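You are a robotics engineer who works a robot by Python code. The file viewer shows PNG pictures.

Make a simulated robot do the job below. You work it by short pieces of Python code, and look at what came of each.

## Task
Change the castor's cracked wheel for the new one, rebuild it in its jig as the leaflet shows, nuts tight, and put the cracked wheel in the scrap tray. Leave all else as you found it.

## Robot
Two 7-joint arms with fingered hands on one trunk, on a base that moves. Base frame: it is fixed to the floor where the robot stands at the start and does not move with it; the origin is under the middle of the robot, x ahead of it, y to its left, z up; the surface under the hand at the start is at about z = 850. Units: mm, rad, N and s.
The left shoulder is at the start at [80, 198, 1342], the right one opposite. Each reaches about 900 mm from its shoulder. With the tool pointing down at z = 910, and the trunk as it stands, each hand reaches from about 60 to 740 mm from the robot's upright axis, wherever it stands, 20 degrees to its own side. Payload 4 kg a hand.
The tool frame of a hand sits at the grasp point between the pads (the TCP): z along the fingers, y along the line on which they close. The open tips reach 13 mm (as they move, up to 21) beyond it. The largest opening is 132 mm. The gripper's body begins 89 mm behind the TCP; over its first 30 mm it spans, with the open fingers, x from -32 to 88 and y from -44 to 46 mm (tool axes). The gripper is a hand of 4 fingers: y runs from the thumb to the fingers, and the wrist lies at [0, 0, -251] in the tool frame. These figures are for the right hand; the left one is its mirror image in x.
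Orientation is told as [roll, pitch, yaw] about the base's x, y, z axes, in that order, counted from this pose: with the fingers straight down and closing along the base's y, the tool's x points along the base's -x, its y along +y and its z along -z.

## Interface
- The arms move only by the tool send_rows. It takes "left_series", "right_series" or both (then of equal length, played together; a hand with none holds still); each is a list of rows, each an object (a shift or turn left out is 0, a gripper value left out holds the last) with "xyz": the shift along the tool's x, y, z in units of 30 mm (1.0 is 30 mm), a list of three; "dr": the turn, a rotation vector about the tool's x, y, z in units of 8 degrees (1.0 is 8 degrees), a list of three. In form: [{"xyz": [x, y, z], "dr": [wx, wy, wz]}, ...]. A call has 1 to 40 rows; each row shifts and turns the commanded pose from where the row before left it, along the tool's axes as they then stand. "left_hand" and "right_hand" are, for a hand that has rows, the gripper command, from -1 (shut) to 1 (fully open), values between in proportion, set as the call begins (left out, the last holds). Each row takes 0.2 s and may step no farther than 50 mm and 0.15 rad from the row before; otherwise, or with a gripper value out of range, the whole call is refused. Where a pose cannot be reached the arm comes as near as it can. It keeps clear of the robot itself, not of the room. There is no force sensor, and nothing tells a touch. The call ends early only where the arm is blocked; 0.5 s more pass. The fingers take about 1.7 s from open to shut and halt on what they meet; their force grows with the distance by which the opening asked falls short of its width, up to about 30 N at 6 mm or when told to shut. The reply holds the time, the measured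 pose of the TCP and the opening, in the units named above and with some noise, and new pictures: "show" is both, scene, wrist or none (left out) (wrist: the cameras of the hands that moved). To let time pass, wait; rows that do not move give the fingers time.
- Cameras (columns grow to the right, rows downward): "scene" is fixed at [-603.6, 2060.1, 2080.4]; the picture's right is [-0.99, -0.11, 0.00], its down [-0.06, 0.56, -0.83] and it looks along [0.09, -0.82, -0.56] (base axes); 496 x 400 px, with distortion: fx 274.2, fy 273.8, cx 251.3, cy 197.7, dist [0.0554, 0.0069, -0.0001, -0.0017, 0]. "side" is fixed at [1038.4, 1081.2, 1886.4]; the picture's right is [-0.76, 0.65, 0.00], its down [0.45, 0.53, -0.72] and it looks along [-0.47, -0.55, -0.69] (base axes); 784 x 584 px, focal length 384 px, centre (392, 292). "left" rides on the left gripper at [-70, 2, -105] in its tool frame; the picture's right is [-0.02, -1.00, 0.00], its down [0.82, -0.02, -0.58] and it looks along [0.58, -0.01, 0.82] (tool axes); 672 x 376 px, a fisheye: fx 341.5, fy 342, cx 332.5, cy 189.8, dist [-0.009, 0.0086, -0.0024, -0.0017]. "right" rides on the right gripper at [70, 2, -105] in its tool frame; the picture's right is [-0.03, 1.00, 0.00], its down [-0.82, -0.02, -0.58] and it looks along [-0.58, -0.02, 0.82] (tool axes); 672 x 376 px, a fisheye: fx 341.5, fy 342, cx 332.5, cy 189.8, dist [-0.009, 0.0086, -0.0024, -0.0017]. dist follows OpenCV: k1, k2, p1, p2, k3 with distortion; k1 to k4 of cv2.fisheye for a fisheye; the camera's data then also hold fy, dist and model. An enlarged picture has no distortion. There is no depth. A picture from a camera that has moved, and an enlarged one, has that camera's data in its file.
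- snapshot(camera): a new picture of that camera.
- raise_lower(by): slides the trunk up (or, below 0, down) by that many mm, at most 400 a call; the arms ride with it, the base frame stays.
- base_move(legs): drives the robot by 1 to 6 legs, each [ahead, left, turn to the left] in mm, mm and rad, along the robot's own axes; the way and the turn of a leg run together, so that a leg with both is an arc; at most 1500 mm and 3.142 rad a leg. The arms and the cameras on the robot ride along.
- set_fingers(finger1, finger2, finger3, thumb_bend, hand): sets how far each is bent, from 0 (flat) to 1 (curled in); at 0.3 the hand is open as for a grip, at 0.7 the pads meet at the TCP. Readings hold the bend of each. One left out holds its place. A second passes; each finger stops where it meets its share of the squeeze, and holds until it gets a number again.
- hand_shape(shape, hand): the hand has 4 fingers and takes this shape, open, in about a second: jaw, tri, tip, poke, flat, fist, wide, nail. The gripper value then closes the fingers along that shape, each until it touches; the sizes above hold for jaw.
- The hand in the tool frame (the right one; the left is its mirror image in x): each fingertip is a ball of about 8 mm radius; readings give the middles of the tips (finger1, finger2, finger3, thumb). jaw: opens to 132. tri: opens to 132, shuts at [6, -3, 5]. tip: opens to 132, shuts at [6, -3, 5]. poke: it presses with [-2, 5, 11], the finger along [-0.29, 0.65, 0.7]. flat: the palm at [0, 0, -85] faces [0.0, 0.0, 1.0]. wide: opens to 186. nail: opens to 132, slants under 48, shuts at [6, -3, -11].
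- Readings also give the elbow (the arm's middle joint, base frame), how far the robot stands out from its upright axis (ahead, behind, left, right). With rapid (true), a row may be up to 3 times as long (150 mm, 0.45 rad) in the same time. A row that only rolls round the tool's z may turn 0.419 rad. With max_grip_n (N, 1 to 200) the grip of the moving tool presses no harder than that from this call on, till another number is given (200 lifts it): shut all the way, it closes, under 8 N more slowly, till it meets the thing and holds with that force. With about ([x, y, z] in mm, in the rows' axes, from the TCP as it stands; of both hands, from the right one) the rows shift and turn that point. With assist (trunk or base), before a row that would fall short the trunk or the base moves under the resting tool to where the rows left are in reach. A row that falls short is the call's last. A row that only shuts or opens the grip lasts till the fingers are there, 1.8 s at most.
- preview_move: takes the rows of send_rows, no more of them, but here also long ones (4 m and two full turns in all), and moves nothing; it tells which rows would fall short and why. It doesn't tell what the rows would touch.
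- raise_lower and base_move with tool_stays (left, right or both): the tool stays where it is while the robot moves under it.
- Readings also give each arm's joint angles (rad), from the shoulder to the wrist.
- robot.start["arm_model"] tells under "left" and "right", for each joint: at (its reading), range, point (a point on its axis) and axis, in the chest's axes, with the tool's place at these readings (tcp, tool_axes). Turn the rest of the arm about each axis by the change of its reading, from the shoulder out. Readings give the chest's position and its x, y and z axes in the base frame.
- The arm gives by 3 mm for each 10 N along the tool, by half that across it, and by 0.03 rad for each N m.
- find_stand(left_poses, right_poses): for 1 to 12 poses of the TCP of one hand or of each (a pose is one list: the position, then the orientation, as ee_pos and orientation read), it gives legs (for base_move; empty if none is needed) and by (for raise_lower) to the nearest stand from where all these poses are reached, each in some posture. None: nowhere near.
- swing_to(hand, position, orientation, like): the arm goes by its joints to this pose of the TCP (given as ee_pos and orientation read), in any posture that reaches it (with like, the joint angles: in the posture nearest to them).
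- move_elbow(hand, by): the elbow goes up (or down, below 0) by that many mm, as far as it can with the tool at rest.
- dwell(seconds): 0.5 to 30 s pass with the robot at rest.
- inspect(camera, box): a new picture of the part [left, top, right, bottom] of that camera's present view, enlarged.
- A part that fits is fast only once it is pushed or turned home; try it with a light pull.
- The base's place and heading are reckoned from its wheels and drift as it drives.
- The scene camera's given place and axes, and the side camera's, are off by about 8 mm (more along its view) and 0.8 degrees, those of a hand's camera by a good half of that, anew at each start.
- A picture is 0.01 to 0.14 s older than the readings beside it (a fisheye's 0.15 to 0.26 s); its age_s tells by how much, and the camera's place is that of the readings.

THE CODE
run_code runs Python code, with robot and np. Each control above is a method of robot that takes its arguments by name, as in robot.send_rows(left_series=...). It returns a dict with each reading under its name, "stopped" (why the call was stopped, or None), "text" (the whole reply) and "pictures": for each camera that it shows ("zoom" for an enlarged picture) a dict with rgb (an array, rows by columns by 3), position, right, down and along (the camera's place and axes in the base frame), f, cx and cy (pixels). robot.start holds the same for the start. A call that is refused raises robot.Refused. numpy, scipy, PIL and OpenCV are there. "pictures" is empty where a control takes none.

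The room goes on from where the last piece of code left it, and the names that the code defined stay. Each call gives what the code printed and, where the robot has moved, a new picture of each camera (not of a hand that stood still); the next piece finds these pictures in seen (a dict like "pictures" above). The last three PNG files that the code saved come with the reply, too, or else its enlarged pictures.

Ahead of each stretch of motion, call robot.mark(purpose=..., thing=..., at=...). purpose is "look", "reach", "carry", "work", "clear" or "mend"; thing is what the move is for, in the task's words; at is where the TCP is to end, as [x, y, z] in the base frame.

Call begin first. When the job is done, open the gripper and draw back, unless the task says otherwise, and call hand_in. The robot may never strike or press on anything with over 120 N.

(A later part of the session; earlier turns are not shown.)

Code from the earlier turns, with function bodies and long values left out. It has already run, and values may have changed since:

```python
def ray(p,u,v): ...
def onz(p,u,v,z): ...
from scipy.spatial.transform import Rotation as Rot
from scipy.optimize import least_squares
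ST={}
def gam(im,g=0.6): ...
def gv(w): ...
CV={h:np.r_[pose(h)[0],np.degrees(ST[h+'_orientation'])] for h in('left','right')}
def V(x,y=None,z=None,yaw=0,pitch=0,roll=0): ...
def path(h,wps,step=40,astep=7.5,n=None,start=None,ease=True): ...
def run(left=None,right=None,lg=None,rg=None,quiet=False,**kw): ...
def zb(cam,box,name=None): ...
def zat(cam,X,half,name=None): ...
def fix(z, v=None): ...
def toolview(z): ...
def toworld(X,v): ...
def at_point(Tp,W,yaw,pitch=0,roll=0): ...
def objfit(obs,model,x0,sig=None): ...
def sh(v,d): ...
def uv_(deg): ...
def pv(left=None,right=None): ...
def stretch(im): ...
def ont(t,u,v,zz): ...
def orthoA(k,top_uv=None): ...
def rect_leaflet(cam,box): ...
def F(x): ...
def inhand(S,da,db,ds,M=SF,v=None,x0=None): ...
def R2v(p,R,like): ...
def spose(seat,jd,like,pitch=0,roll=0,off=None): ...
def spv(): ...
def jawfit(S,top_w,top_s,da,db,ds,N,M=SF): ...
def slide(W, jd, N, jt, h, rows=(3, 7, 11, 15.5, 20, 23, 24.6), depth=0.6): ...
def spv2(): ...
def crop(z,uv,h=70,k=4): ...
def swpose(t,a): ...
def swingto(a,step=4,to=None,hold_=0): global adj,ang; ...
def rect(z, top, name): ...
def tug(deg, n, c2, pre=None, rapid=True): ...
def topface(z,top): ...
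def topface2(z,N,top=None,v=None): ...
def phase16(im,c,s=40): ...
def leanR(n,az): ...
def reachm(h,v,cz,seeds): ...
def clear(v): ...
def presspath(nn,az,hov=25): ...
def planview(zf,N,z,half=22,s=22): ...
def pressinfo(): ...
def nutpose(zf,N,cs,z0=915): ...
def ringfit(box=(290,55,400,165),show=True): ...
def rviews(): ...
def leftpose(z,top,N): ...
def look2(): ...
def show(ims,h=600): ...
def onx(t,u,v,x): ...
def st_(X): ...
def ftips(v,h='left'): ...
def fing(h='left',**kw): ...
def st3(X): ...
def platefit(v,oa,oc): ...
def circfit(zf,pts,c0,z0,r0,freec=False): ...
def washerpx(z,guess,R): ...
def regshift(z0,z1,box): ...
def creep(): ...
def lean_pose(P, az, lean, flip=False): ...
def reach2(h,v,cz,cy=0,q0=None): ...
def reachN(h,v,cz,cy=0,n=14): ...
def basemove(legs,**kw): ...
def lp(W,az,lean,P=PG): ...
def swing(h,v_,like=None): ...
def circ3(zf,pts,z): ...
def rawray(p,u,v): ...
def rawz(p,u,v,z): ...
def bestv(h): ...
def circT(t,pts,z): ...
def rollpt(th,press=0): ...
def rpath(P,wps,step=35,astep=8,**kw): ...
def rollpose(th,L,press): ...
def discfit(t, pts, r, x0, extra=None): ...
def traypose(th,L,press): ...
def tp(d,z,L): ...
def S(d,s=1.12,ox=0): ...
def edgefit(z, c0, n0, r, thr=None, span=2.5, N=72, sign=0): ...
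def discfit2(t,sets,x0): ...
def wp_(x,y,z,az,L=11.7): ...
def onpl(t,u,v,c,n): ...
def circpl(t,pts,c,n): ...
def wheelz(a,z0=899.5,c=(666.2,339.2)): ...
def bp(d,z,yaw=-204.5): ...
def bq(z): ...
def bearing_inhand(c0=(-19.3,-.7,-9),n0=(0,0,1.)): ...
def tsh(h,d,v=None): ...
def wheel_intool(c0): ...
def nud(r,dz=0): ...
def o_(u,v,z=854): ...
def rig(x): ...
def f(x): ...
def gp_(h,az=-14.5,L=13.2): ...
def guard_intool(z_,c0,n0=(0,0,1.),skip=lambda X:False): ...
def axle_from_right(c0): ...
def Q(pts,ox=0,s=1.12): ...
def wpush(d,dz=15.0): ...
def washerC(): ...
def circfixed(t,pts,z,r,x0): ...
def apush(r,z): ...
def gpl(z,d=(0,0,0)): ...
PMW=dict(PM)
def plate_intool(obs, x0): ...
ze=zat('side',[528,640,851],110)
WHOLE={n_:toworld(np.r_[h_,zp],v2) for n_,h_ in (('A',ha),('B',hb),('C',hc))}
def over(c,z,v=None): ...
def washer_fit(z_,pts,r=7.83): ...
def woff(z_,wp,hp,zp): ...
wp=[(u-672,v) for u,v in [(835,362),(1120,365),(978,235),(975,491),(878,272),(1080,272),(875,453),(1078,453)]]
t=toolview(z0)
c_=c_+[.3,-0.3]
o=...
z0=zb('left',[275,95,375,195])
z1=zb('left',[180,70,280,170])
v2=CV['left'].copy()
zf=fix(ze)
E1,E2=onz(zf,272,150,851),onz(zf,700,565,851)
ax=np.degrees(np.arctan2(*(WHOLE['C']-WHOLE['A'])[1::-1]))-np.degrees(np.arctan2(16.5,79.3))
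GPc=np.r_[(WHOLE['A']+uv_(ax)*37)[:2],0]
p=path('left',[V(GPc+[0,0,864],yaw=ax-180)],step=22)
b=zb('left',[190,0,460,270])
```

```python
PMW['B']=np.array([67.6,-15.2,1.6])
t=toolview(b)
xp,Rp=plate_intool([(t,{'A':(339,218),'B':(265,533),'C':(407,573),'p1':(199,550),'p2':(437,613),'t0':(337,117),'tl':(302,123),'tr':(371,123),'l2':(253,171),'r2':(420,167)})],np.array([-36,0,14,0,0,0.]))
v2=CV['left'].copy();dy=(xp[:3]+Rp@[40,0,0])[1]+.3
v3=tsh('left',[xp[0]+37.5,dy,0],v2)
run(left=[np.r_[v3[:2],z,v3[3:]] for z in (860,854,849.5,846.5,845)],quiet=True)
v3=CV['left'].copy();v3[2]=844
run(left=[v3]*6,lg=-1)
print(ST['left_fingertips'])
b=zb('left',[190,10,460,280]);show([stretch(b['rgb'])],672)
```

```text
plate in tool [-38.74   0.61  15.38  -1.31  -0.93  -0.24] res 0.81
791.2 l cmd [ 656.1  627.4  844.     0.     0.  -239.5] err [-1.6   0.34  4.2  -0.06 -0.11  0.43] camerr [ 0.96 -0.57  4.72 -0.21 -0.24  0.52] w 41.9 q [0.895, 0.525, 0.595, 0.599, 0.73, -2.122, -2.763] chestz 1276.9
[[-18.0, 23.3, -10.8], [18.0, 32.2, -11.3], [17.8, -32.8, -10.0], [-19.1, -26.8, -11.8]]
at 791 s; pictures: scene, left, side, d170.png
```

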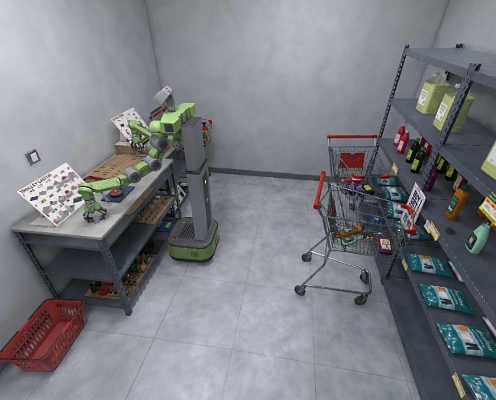

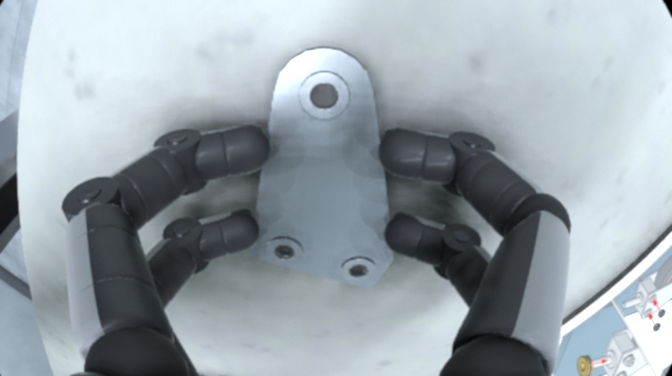

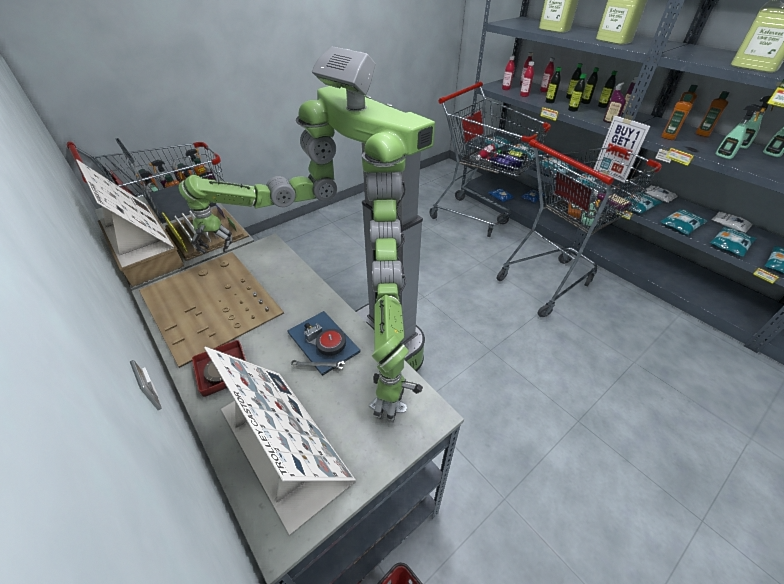

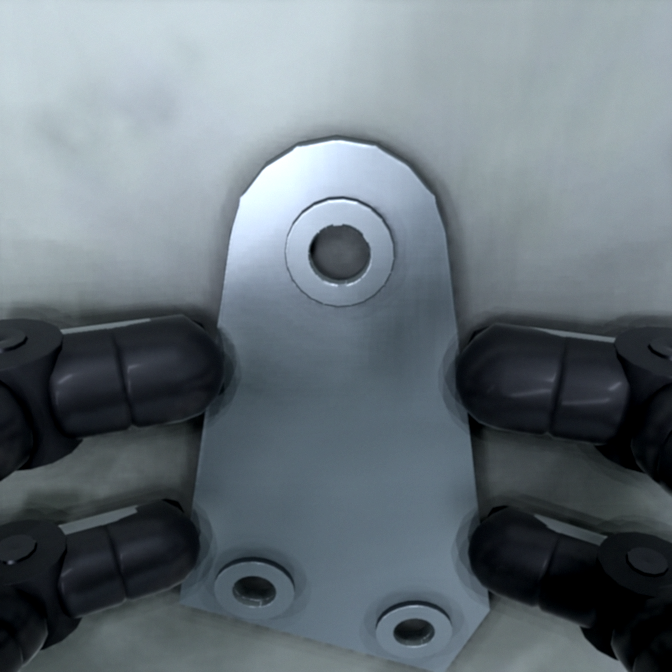

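```python
v2=CV['left'].copy()
goal=V(525,630,842.5,-181.5);mid=V(548,630,842.5,-184)
p=path('left',[V(650,627.5,842.5,-237),mid],step=11,astep=5)
if pv(left=p+[goal]):
    robot.mark(purpose='carry',thing='upper plate',at=[float(x) for x in goal[:3]])
    run(left=[sh(v2,[0,0,-1.5])]+p+[p[-1]]*2)
    print(ST['left_fingertips'])
    b=zb('left',[190,0,460,290]);a=zat('side',[540,630,851],75);show([stretch(b['rgb']),gam(a['rgb'],1)],672)
```

```text
every row is in reach
794.5 l cmd [ 548.   630.   842.5    0.     0.  -184. ] err [-0.9  -0.9   5.5  -0.29  0.34  0.53] camerr [ 1.68  0.14  4.55 -0.36  0.19  0.49] w 39.9 q [1.068, 0.152, 0.976, 0.654, 0.791, -2.217, -1.908] chestz 1277.0
[[-17.9, 21.9, -10.9], [17.6, 31.0, -10.3], [17.8, -30.8, -11.0], [-19.1, -26.8, -11.8]]
at 795 s; pictures: scene, left, side, d171.png
```

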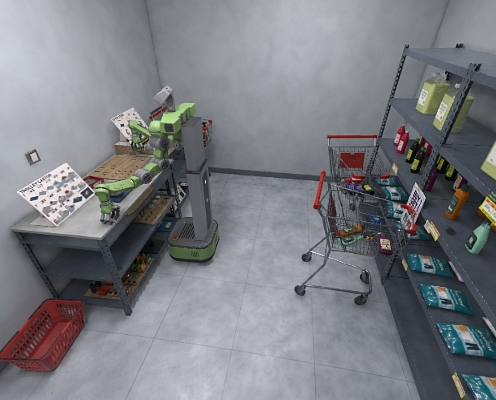

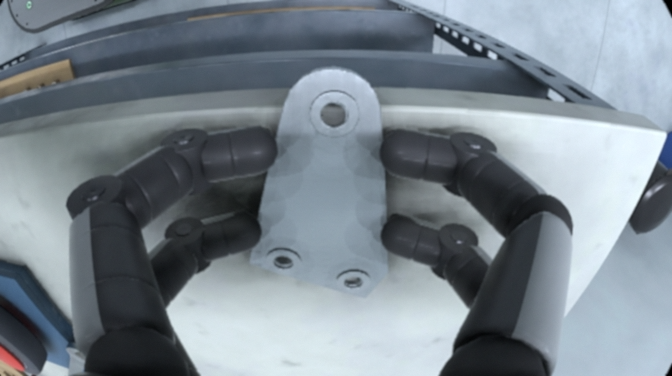

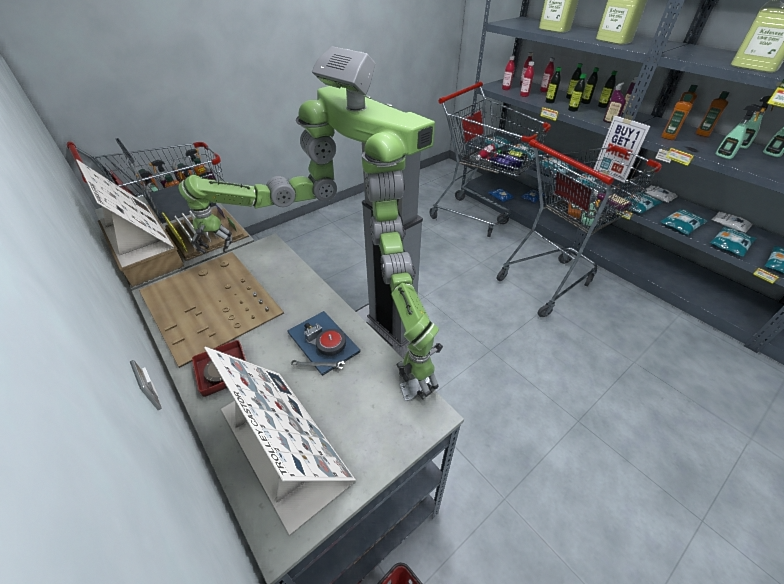

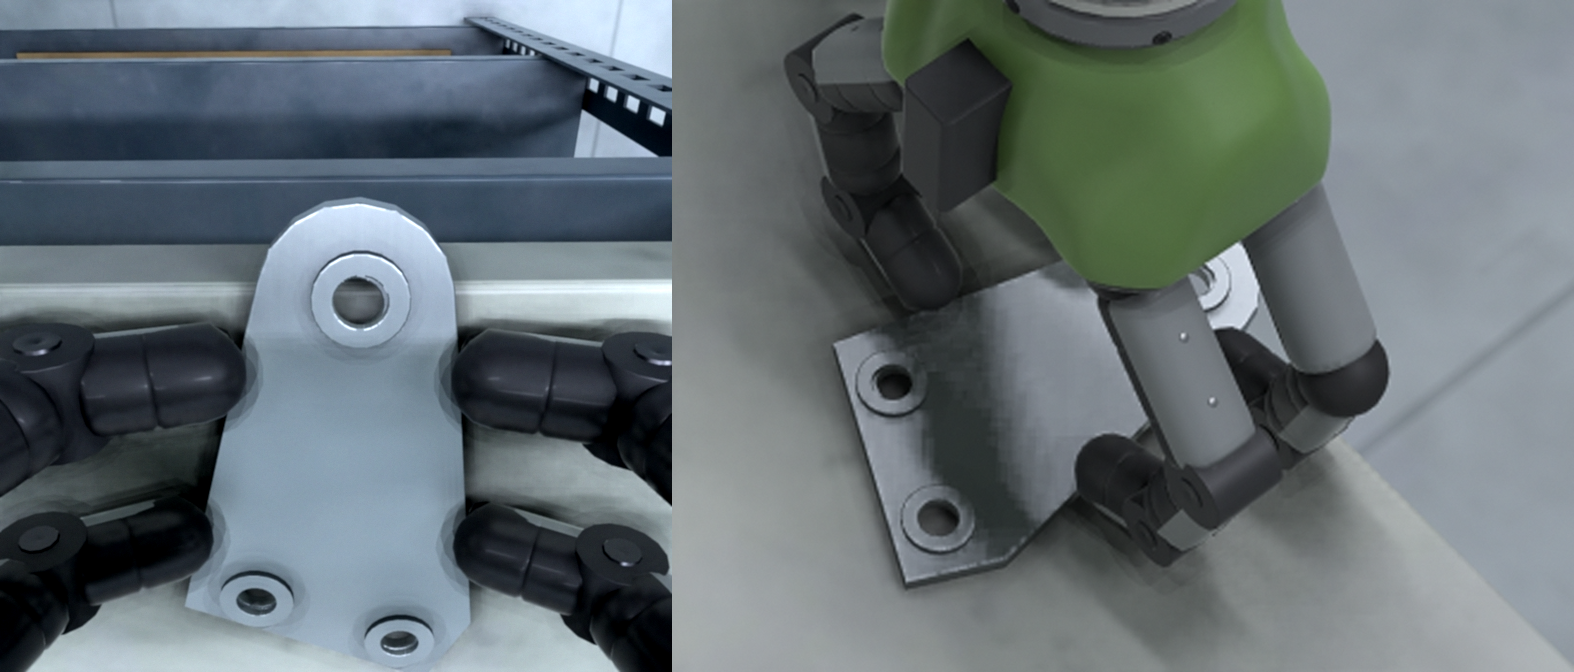

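```python
t=toolview(b)
xp,Rp=plate_intool([(t,{'A':(360,301),'B':(257,600),'C':(399,642),'p1':(186,606),'p3':(470,622),'t0':(357,202),'tl':(318,209),'tr':(398,209),'l2':(267,252),'r2':(447,252)})],np.array([-33,-2,-5,0,0,3.]))
for v_ in (283,293): 
    e1,e2=ont(t,10,v_+1,xp[2]+3),ont(t,660,v_-1,xp[2]+3);print(e1,e2,np.degrees(np.arctan2(e2[0]-e1[0],e1[1]-e2[1])))
za_=zb('left',[305,85,365,145]);zb_=zb('left',[255,230,315,290]);zc_=zb('left',[323,250,383,310])
show([stretch(za_['rgb']),stretch(zb_['rgb']),stretch(zc_['rgb'])],600)
```

```text
plate in tool [-29.41  -2.51  -6.71  -0.58  -0.69   2.97] res 1.28
[-29.818  51.847  -3.706] [-33.202 -51.359  -3.706] -1.8778445337393441
[-28.128  52.297  -3.706] [-31.553 -51.836  -3.706] -1.8835392531195856
at 795 s; pictures: d172.png
```

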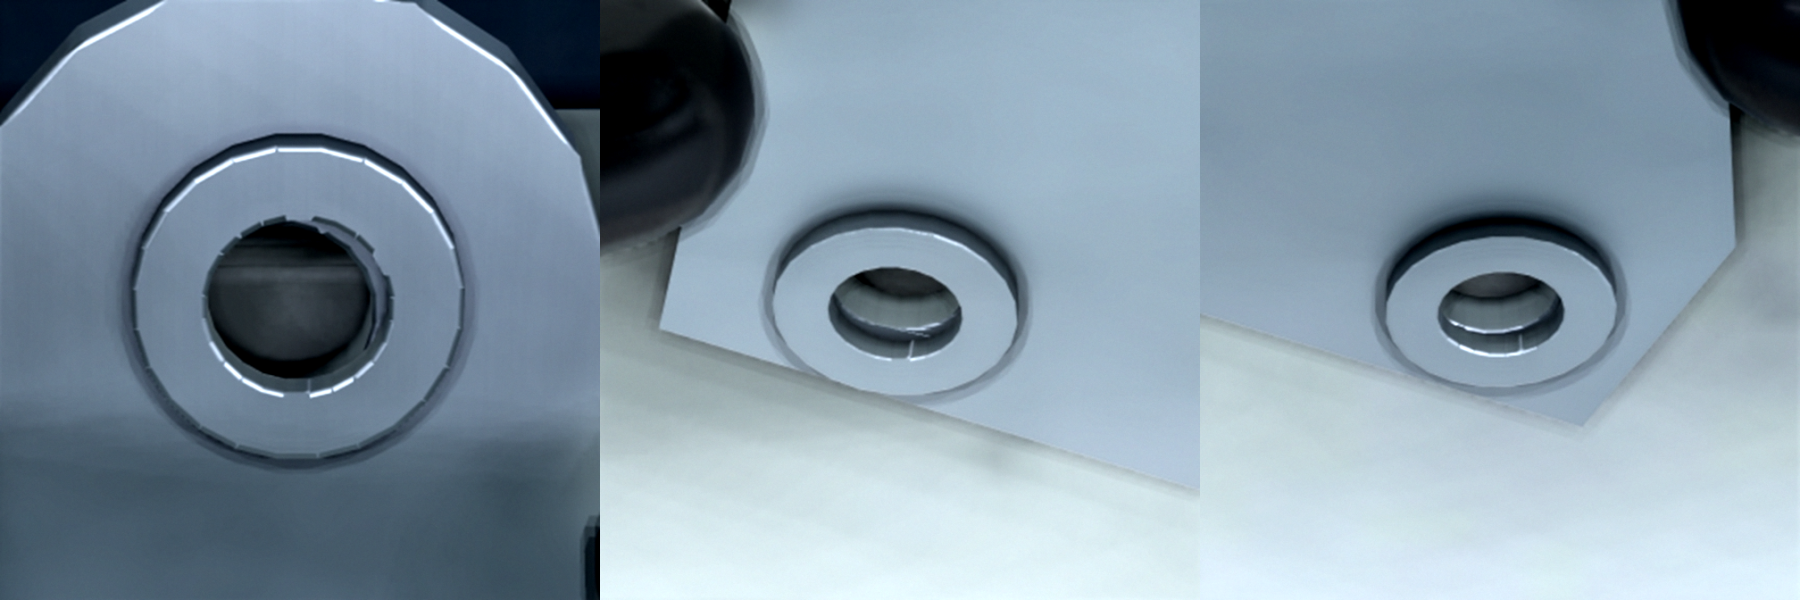

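```python
v2=CV['left'].copy()
run(left=[v2]*3,lg=gv(43))
print(ST['left_fingertips'])
Pr=np.array([18,0,0.]);w0=toworld(Pr,v2)
p=[at_point(Pr,w0+uv_(178.6)*d_,-184+4.5*min(d_/24,1)) for d_ in (3,9,16,22,27,30,30,30)]
run(left=p)
print(ST['left_fingertips'])
b=zb('left',[190,0,460,290]);a=zat('side',[520,630,851],75);show([stretch(b['rgb']),gam(a['rgb'],1)],672)
```

```text
795.6 l cmd [ 548.   630.   842.5    0.     0.  -184. ] err [-1.8  -1.4   4.8  -0.29  0.29  0.64] camerr [ 1.12  0.39  4.14 -0.35  0.1   0.53] w 41.4 q [1.068, 0.152, 0.974, 0.653, 0.789, -2.217, -1.906] chestz 1277.0
[[-18.4, 24.8, -10.5], [17.7, 32.3, -10.9], [17.8, -32.5, -10.6], [-19.7, -27.3, -10.5]]
797.7 l cmd [ 518.   629.3  842.5    0.     0.  -179.5] err [-0.87 -3.72  5.6   0.11  0.11  0.39] camerr [ 0.11 -2.38  4.97  0.08 -0.1   0.39] w 42.7 q [1.119, 0.072, 1.044, 0.681, 0.813, -2.253, -1.859] chestz 1276.9
[[-18.4, 24.8, -10.5], [17.6, 34.3, -9.3], [17.5, -32.8, -10.0], [-19.7, -27.3, -10.5]]
at 798 s; pictures: scene, left, side, d173.png
```

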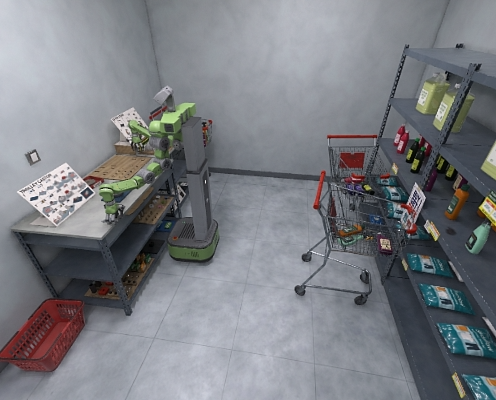

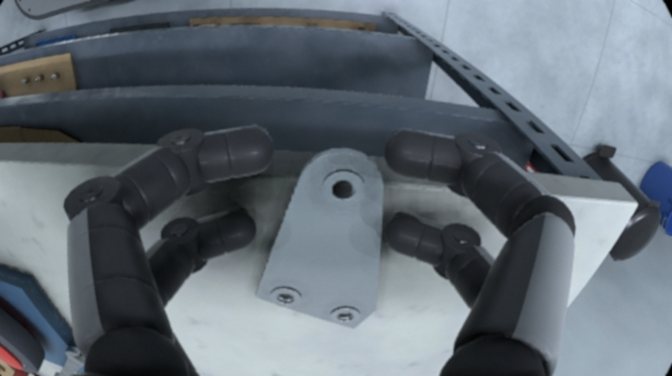

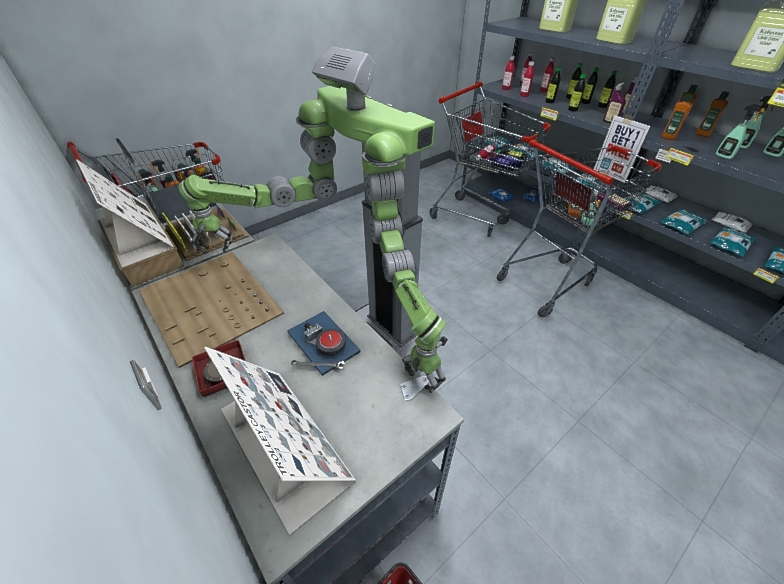

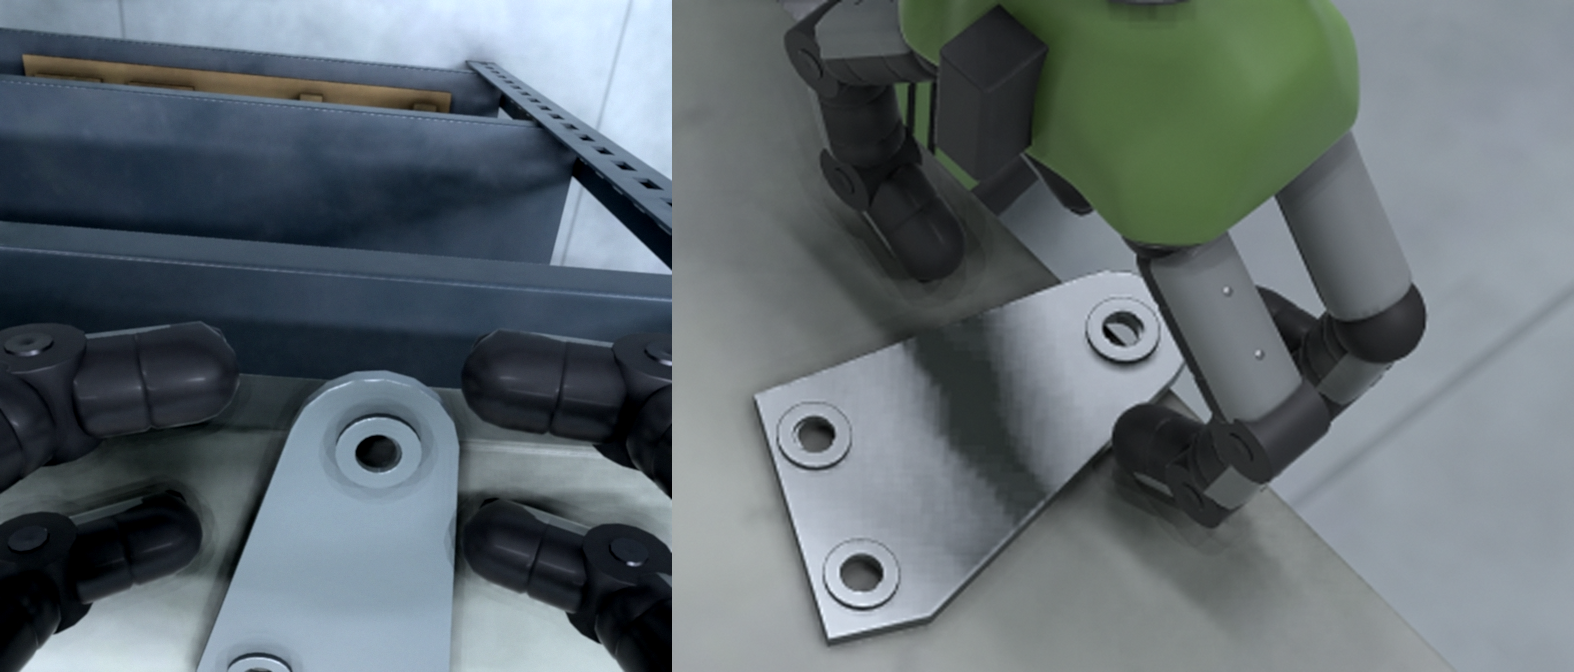

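```python
b=zb('left',[220,120,440,340]);t=toolview(b);show([stretch(b['rgb'])],672)
af=fix(a);s2=584/672
xs=objfit([(af,{k_:((u-672)*s2,v*s2) for k_,(u,v) in dict(A=(1122,328),B=(814,434),C=(861,573),p1=(754,395),p2=(829,640),p3=(929,619)).items()})],PMW,np.r_[516,628,854,0,0,-5])
```

```text
obj [524.08 640.69 866.95   0.13   0.14  -7.32] res 2.0
at 798 s; pictures: d174.png
```

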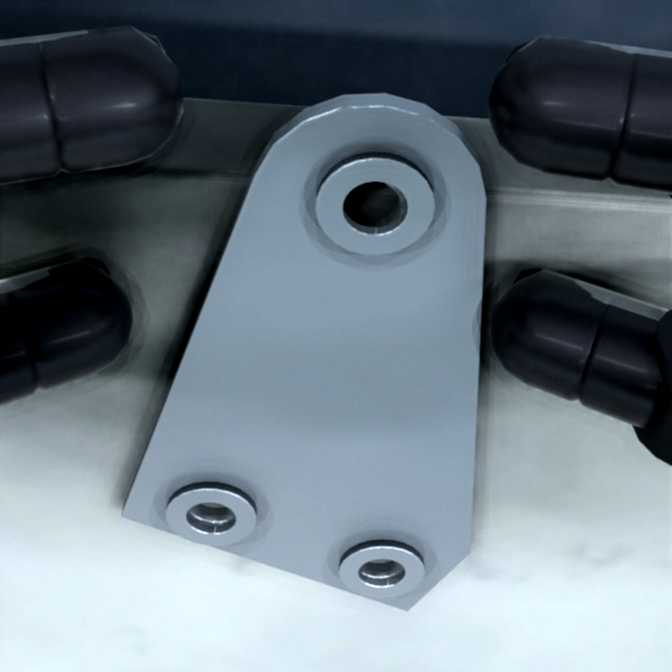

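```python
def plate_flat(t,d,z,x0):
    def f(x):
        R=Rot.from_euler('z',x[2],degrees=True).as_matrix()@np.diag([1,-1,-1.]);E=[]
        for k_,uv in d.items():
            X=np.r_[x[:2],z]+R@PMW[k_];E+=list(np.cross(X-t['position'],ray(t,*uv)))
        return E
    s=least_squares(f,x0,loss='soft_l1',f_scale=.3);print('flat',z,s.x.round(2),np.abs(s.fun).max().round(2),np.sqrt(np.mean(s.fun**2)).round(2));return s.x
d_={'A':(375,205),'B':(212,517),'C':(382,571),'p1':(123,516),'p2':(408,609),'p3':(471,549)}
for zz in (-7,-6,-4,-5): xf=plate_flat(t,d_,zz,[0,-8,8])
e1,e2=ont(t,20,178,-2),ont(t,660,200,-2);print(e1,e2,np.degrees(np.arctan2(e2[0]-e1[0],e1[1]-e2[1])))
v2=CV['left'].copy();hA=toworld([xf[0],xf[1],0],v2);ax=v2[5]+180-xf[2];print(hA,ax,toworld(e1,v2),toworld(e2,v2))
def pl_(s,z,dt=0): return V(np.r_[(hA+uv_(ax)*s+uv_(ax+90)*dt)[:2],z],yaw=ax-180)
p=[sh(v2,[0,0,5]),sh(v2,[2,0,13])]+path('left',[pl_(31,859)],start=sh(v2,[2,0,13]),step=15)
robot.mark(purpose='mend',thing='upper plate',at=[float(x) for x in pl_(31,844)[:3]])
run(left=p[:2],quiet=True)
run(left=p[2:]+[p[-1]]*2,lg=gv(54))
b=zb('left',[190,0,460,290]);show([stretch(b['rgb'])],672)
```

```text
flat -7 [-2.84 -8.12  8.4 ] 1.11 0.58
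flat -6 [-1.71 -8.13  8.43] 0.96 0.48
flat -4 [ 0.47 -8.1   8.52] 1.31 0.44
flat -5 [-0.66 -8.11  8.47] 1.15 0.43
[-0.712 39.779 -2.   ] [  0.226 -47.426  -2.   ] 0.6159956472383976
[517.238 637.426 842.5  ] -7.97293053667582 [517.601 589.537 844.5  ] [517.778 676.747 844.5  ]
799.5 l cmd [ 547.9  633.1  859.     0.     0.  -188. ] err [-1.64 -2.63  3.2   0.23  0.17  0.32] camerr [-0.56 -0.42  1.82  0.14  0.1   0.25] w 53.0 q [1.072, 0.166, 1.0, 0.637, 0.826, -2.269, -1.951] chestz 1276.9
at 800 s; pictures: scene, left, side, d175.png
```

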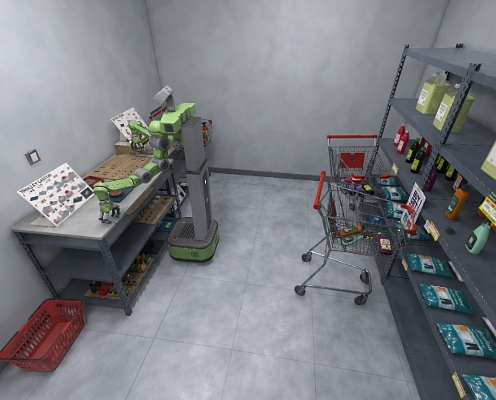

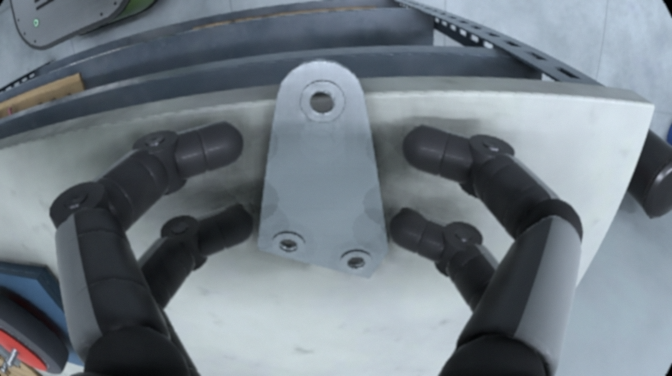

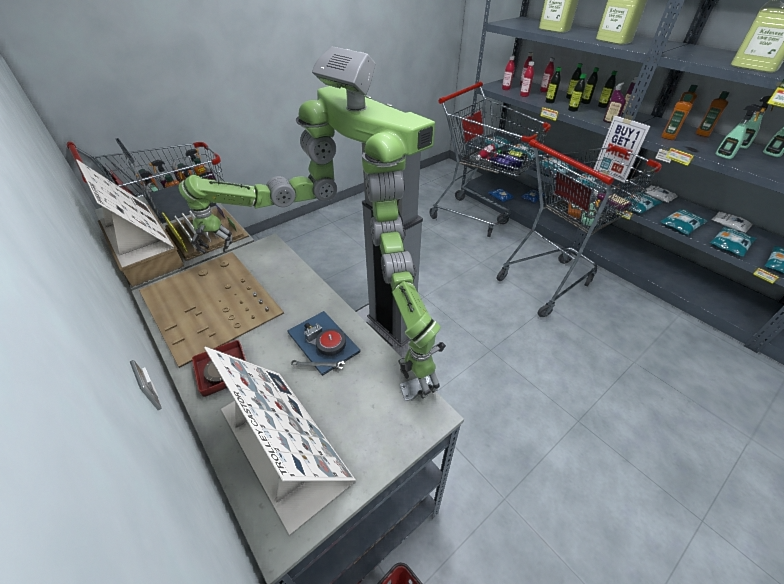

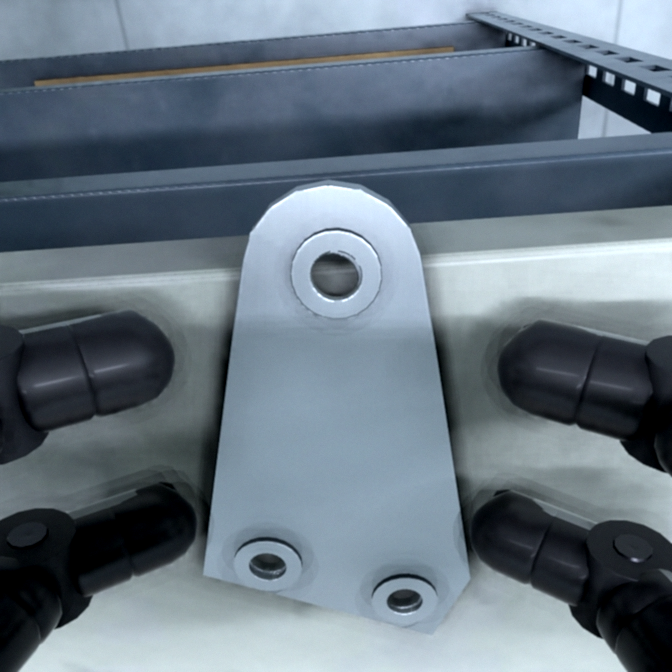

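```python
t=toolview(b)
d_={'A':(336,273),'B':(268,565),'C':(405,599),'p1':(203,576),'p2':(432,633),'p3':(471,579)}
for zz in (6,8,7): xf=plate_flat(t,d_,zz,[-30,0,0])
v2=CV['left'].copy();v3=tsh('left',[xf[0]+32,xf[1]+48*np.radians(xf[2])+.3,0],v2)
run(left=[np.r_[v3[:2],z,v3[3:]] for z in (855,850,846.5,845)],quiet=True)
v3=CV['left'].copy();v3[2]=843.5
run(left=[v3]*6,lg=gv(35))
print(ST['left_fingertips'])
b=zb('left',[190,0,460,290]);show([stretch(b['rgb'])],672)
```

```text
flat 6 [-29.61   0.21  -0.1 ] 0.92 0.43
flat 8 [-27.61   0.31  -0.16] 1.63 0.55
flat 7 [-28.64   0.26  -0.09] 1.02 0.46
802.1 l cmd [ 551.2  632.2  843.5    0.     0.  -188. ] err [-0.9  -1.38  4.1   0.    0.34  0.43] camerr [ 0.43 -0.76  2.85 -0.03  0.2   0.37] w 41.8 q [1.065, 0.175, 0.956, 0.646, 0.794, -2.217, -1.976] chestz 1275.9
[[-17.9, 24.8, -11.1], [17.6, 31.5, -10.8], [18.6, -32.2, -10.8], [-19.2, -25.4, -11.2]]
at 802 s; pictures: scene, left, side, d176.png
```

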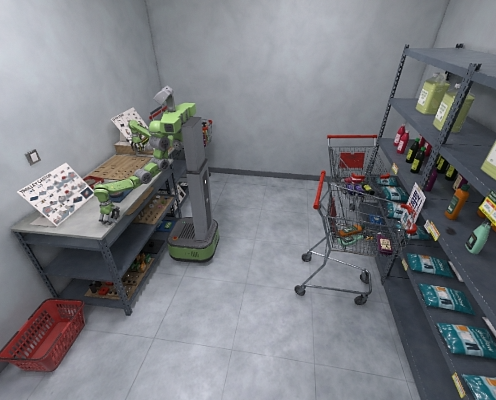

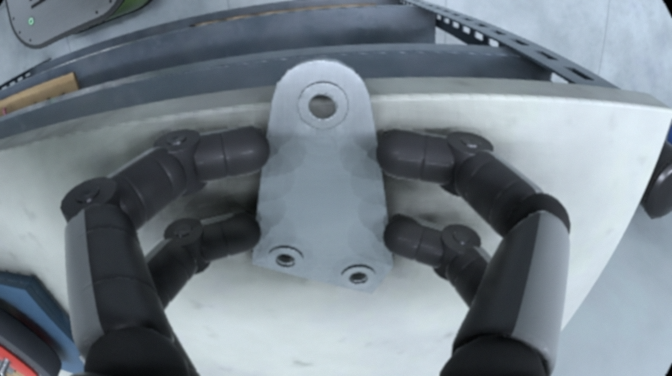

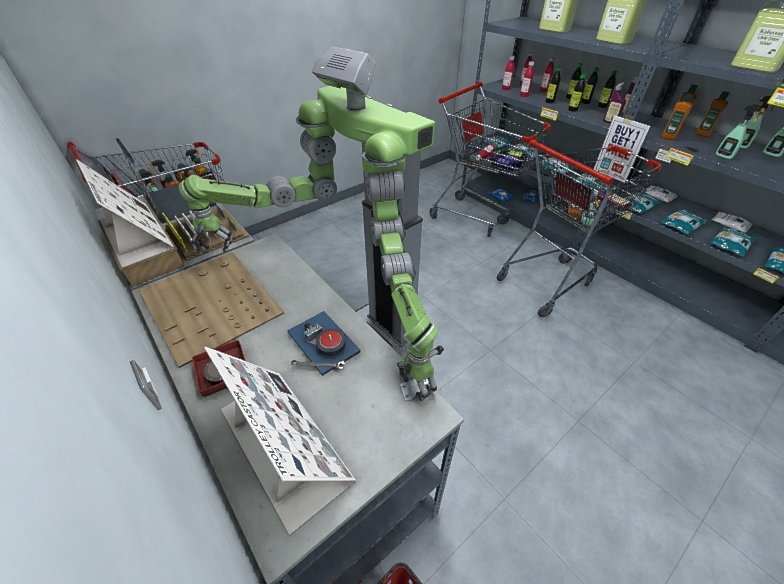

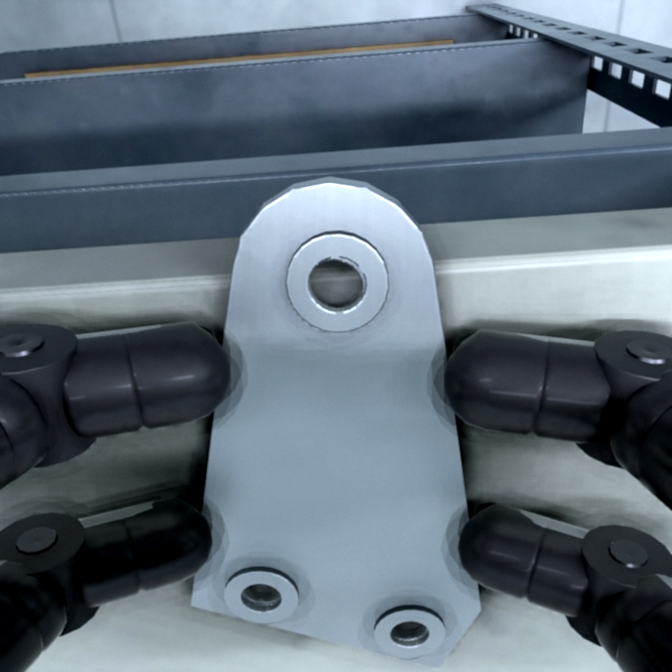

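```python
v2=CV['left'].copy();w0=toworld(Pr,v2);w0[2]=843
robot.mark(purpose='carry',thing='upper plate',at=[520.,630.,843.])
p=[at_point(Pr,w0+uv_(177)*d_,-188+6.6*min(d_/26,1)) for d_ in (1.5,5,10,15,20,25,29,31,31,31)]
run(left=p)
print(ST['left_fingertips'])
b=zb('left',[190,0,460,290]);a=zat('side',[520,630,851],75);show([stretch(b['rgb']),gam(a['rgb'],1)],672)
```

```text
804.6 l cmd [ 520.1  631.7  843.     0.     0.  -181.4] err [-1.17 -2.45  5.7  -0.29  0.4   0.05] camerr [ 0.42 -1.23  5.92 -0.34  0.25  0.1 ] w 35.9 q [1.121, 0.082, 1.028, 0.682, 0.806, -2.239, -1.908] chestz 1276.0
[[-17.9, 24.8, -11.1], [18.4, 27.4, -10.1], [18.0, -26.5, -10.4], [-19.2, -25.4, -11.2]]
at 805 s; pictures: scene, left, side, d177.png
```

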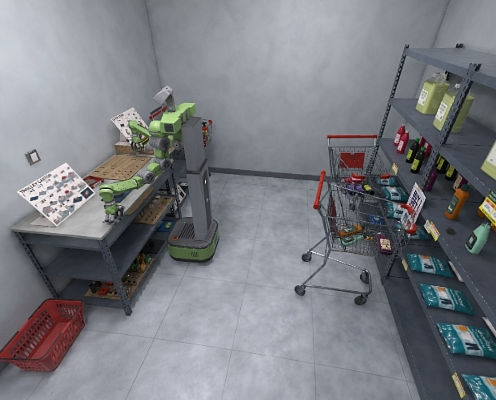

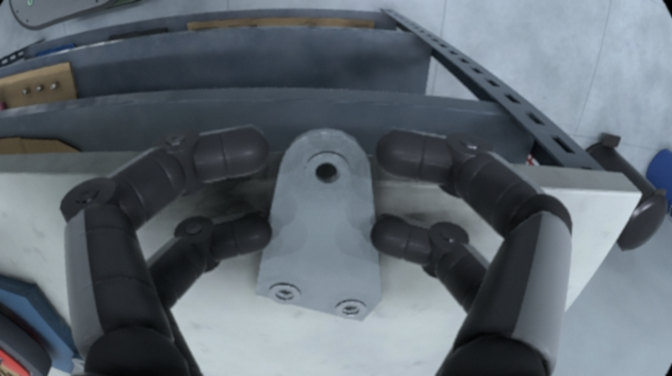

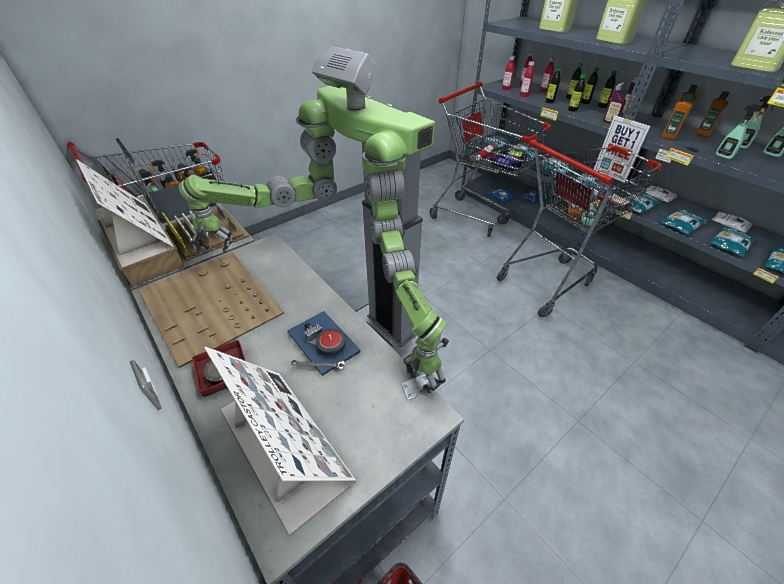

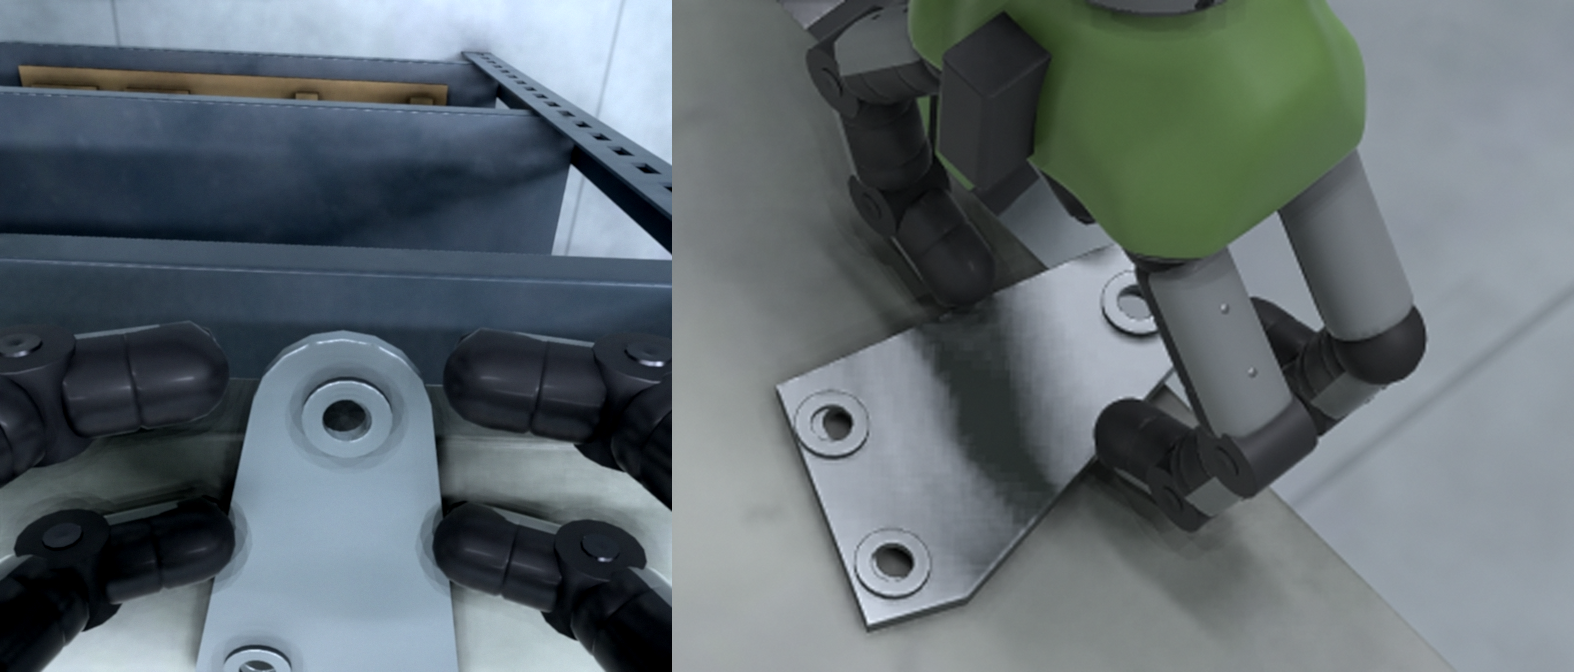

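```python
b=zb('left',[220,110,440,330]);t=toolview(b)
zb_=zb('left',[255,263,315,323]);zc_=zb('left',[320,278,380,338]);za_=zb('left',[297,138,357,198])
show([stretch(za_['rgb']),stretch(zb_['rgb']),stretch(zc_['rgb'])],600)
show([stretch(b['rgb'])],672)
```

```text
at 805 s; pictures: d178.png, d179.png
```

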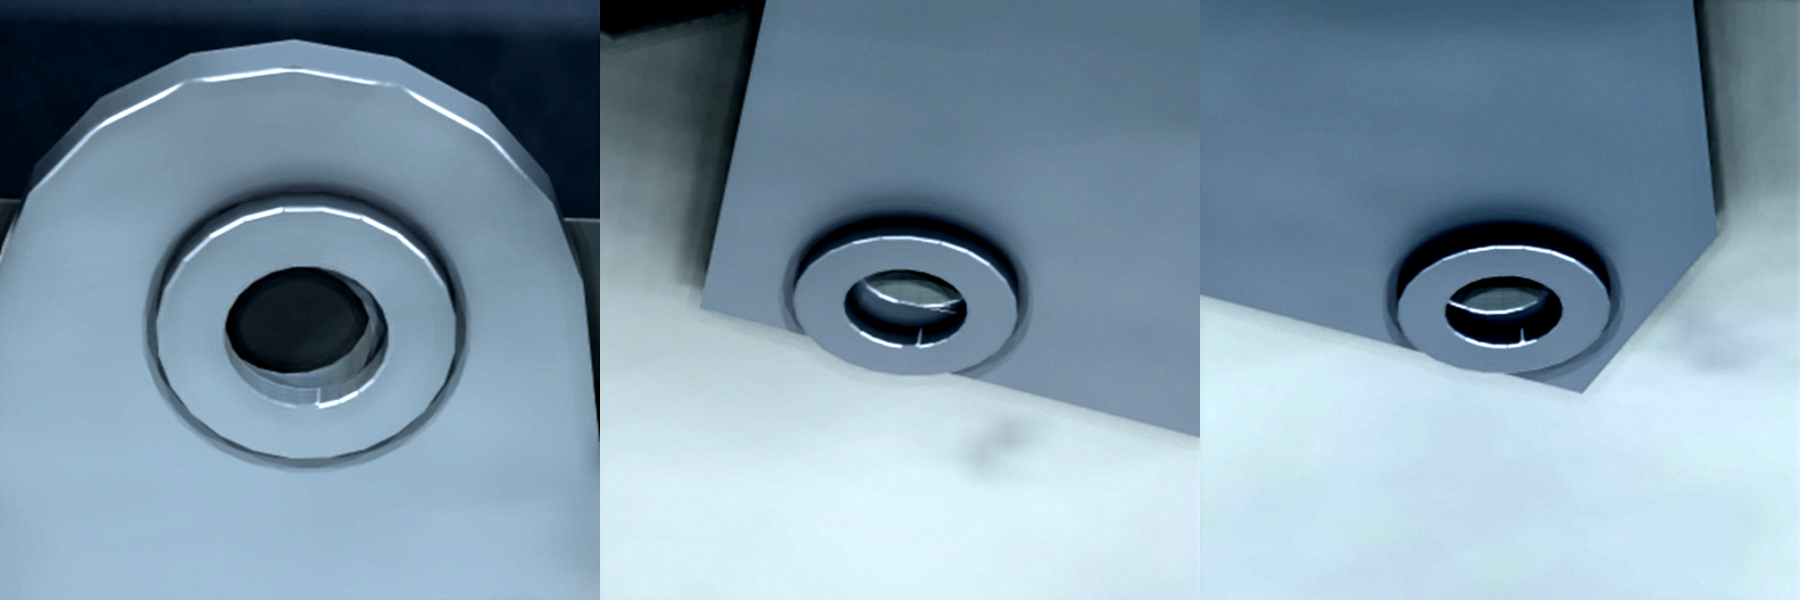

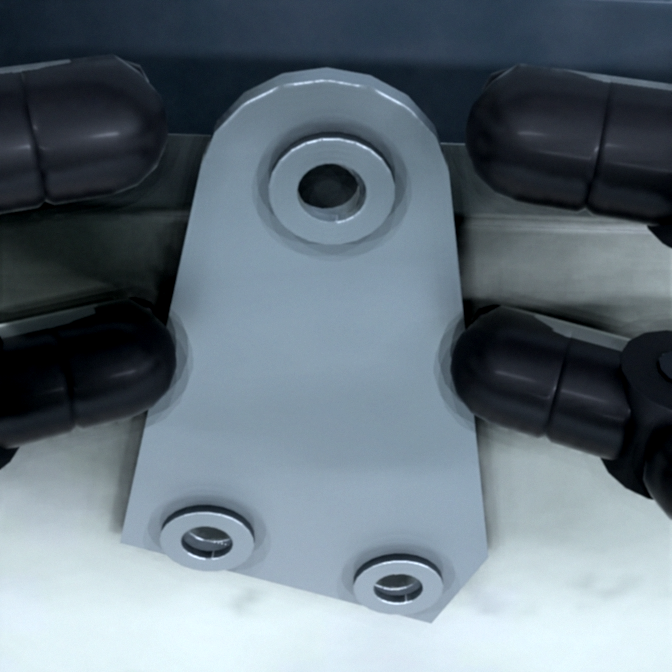

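```python
d_={'p1':(122,542),'p2':(430,623),'p3':(488,557),'t0':(328,81),'A':(331,192)}
for zz in (-6,-4,-5): xf=plate_flat(t,d_,zz,[-8,-2,3])
zp=-5
def wrep(z_,wp,hp,ox):
    t=toolview(z_);w_=circT(t,Q(wp,ox),zp-1.6);h_=circfixed(t,Q(hp,ox),zp,4.55,w_[0]);print('washer',w_,'hole',h_,'off',h_-w_[0]);return w_[0],h_
wa,ha=wrep(za_,[(157,330),(455,335),(302,209),(308,458),(198,247),(412,250)],[(335,270),(362,292),(374,325),(368,355)],0)
wb,hb=wrep(zb_,[(793,300),(1018,308),(902,237),(908,374),(825,255),(985,262)],[(863,283),(880,298),(910,305),(945,304),(960,298)],600)
wc,hc=wrep(zc_,[(1398,312),(1611,306),(1505,246),(1500,373),(1430,265),(1585,265)],[(1450,303),(1470,312),(1495,314),(1525,309),(1541,297)],1200)
e1,e2=ont(t,60,210,-2),ont(t,600,222,-2);print(e1,e2)
v2=CV['left'].copy();vA0=over(wa,853,v2);vB=over(wb,853,v2);vC0=over(wc,853,v2)
robot.mark(purpose='mend',thing='washer',at=[float(x) for x in vB[:3]])
run(left=[v2,sh(v2,[0,0,4]),sh(v2,[0,0,11]),sh(v2,[3,0,16])],lg=gv(44),quiet=True)
p=path('left',[sh(vB,[0,0,4])],step=22)+[vB]*4
run(left=p,lg=gv(16))
z0=zb('left',[275,85,375,185]);show([stretch(z0['rgb'])],672)
```

```text
flat -6 [-7.98 -1.32  2.6 ] 0.79 0.38
flat -4 [-6.01 -1.39  2.59] 0.83 0.38
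flat -5 [-6.88 -1.32  2.56] 0.79 0.32
washer (array([-7.39, -2.29]), np.float64(7.9)) hole [-6.87 -1.43] off [0.52 0.86]
washer (array([63.5 , 17.39]), np.float64(7.91)) hole [60.93 16.65] off [-2.57 -0.74]
washer (array([ 75.36, -15.86]), np.float64(7.97)) hole [ 73.58 -14.91] off [-1.78  0.95]
[-0.713 34.017 -2.   ] [ -1.003 -38.58   -2.   ]
808.1 l cmd [ 601.5  612.   853.     0.     0.  -181.4] err [-0.31 -1.26  5.1   0.   -0.06  0.51] camerr [-0.32 -0.74  4.51 -0.05 -0.07  0.53] w 15.7 q [0.958, 0.213, 0.984, 0.574, 0.784, -2.208, -1.758] chestz 1278.2
at 808 s; pictures: scene, left, side, d180.png
```

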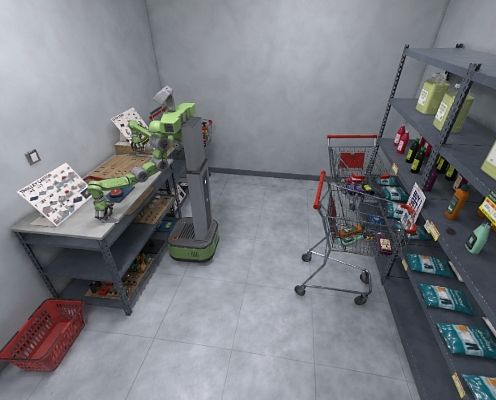

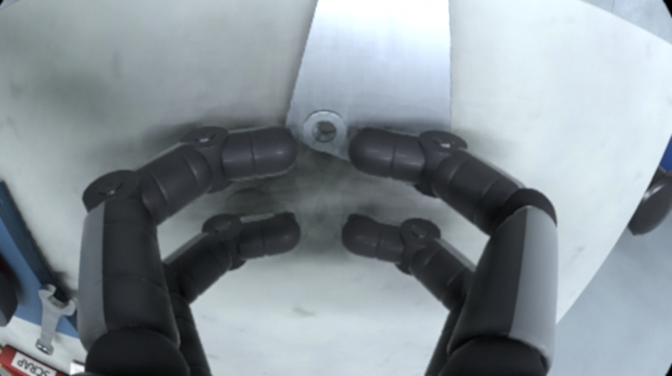

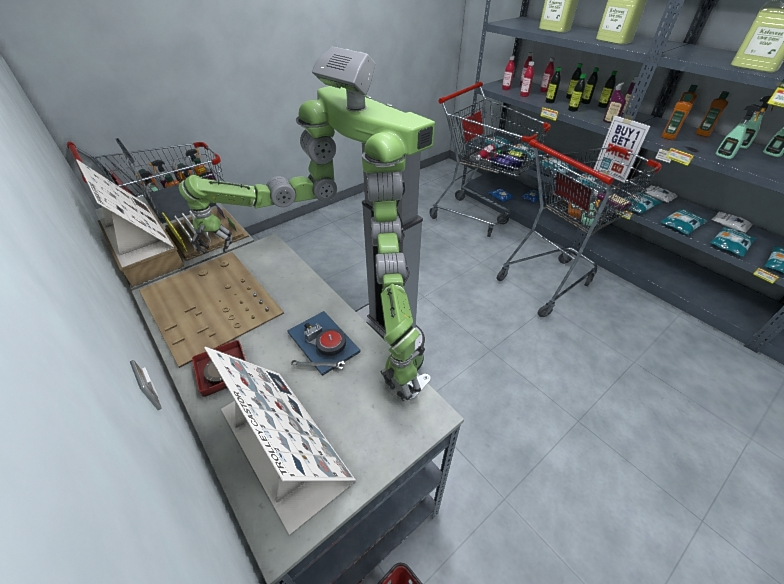

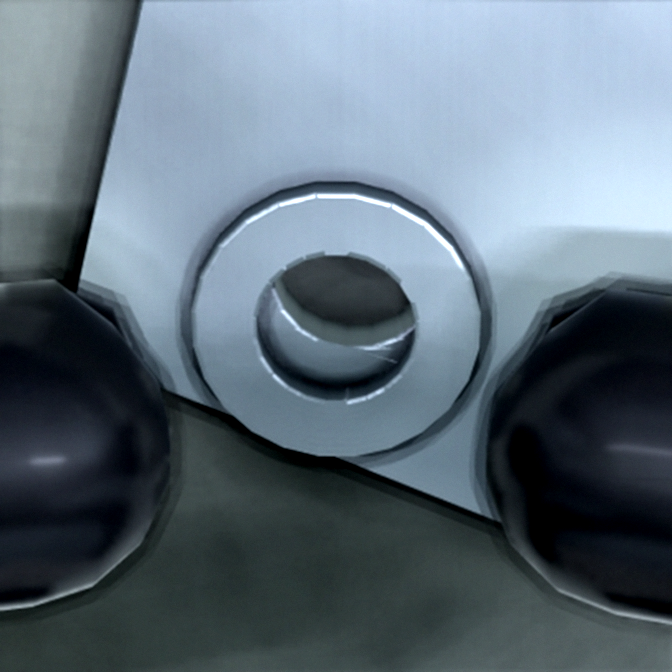

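```python
wp=[(194,322),(481,325),(338,194),(335,456),(236,232),(440,232),(236,415),(437,415)]
w_=washer_fit(z0,wp);print(w_)
o=woff(z0,wp,[(272,288),(290,322),(325,342),(370,347),(412,327)],w_[2]+1.6)
v2=CV['left'].copy();zt=v2[2]-(w_[2]+1.6+3.0)-1.0;print(zt)
c_=w_[:2]+[0,.3]
run(left=[over(c_,zt+4,v2),over(c_,zt+1,v2),over(c_,zt,v2)],quiet=True)
run(left=[CV['left']]*4,lg=-1)
print(ST['left_fingertips'])
z0=zb('left',[275,95,375,195]);show([stretch(z0['rgb'])],672)
```

```text
[-18.89  -0.86   2.75]
washer (array([-18.89,  -0.86]), np.float64(7.83)) hole [-21.51  -1.65] off [-2.62 -0.79]
844.65
810.1 l cmd [ 601.   612.1  844.6    0.     0.  -181.4] err [-0.13 -1.34  4.85 -0.11 -0.06  0.51] camerr [-0.68 -1.31  3.97 -0.14 -0.15  0.56] w 5.1 q [0.956, 0.218, 0.96, 0.576, 0.766, -2.182, -1.773] chestz 1278.2
[[-18.0, 12.2, -11.0], [18.2, 6.3, -11.4], [17.6, -5.8, -11.6], [-19.1, -13.1, -11.4]]
at 810 s; pictures: scene, left, side, d181.png
```

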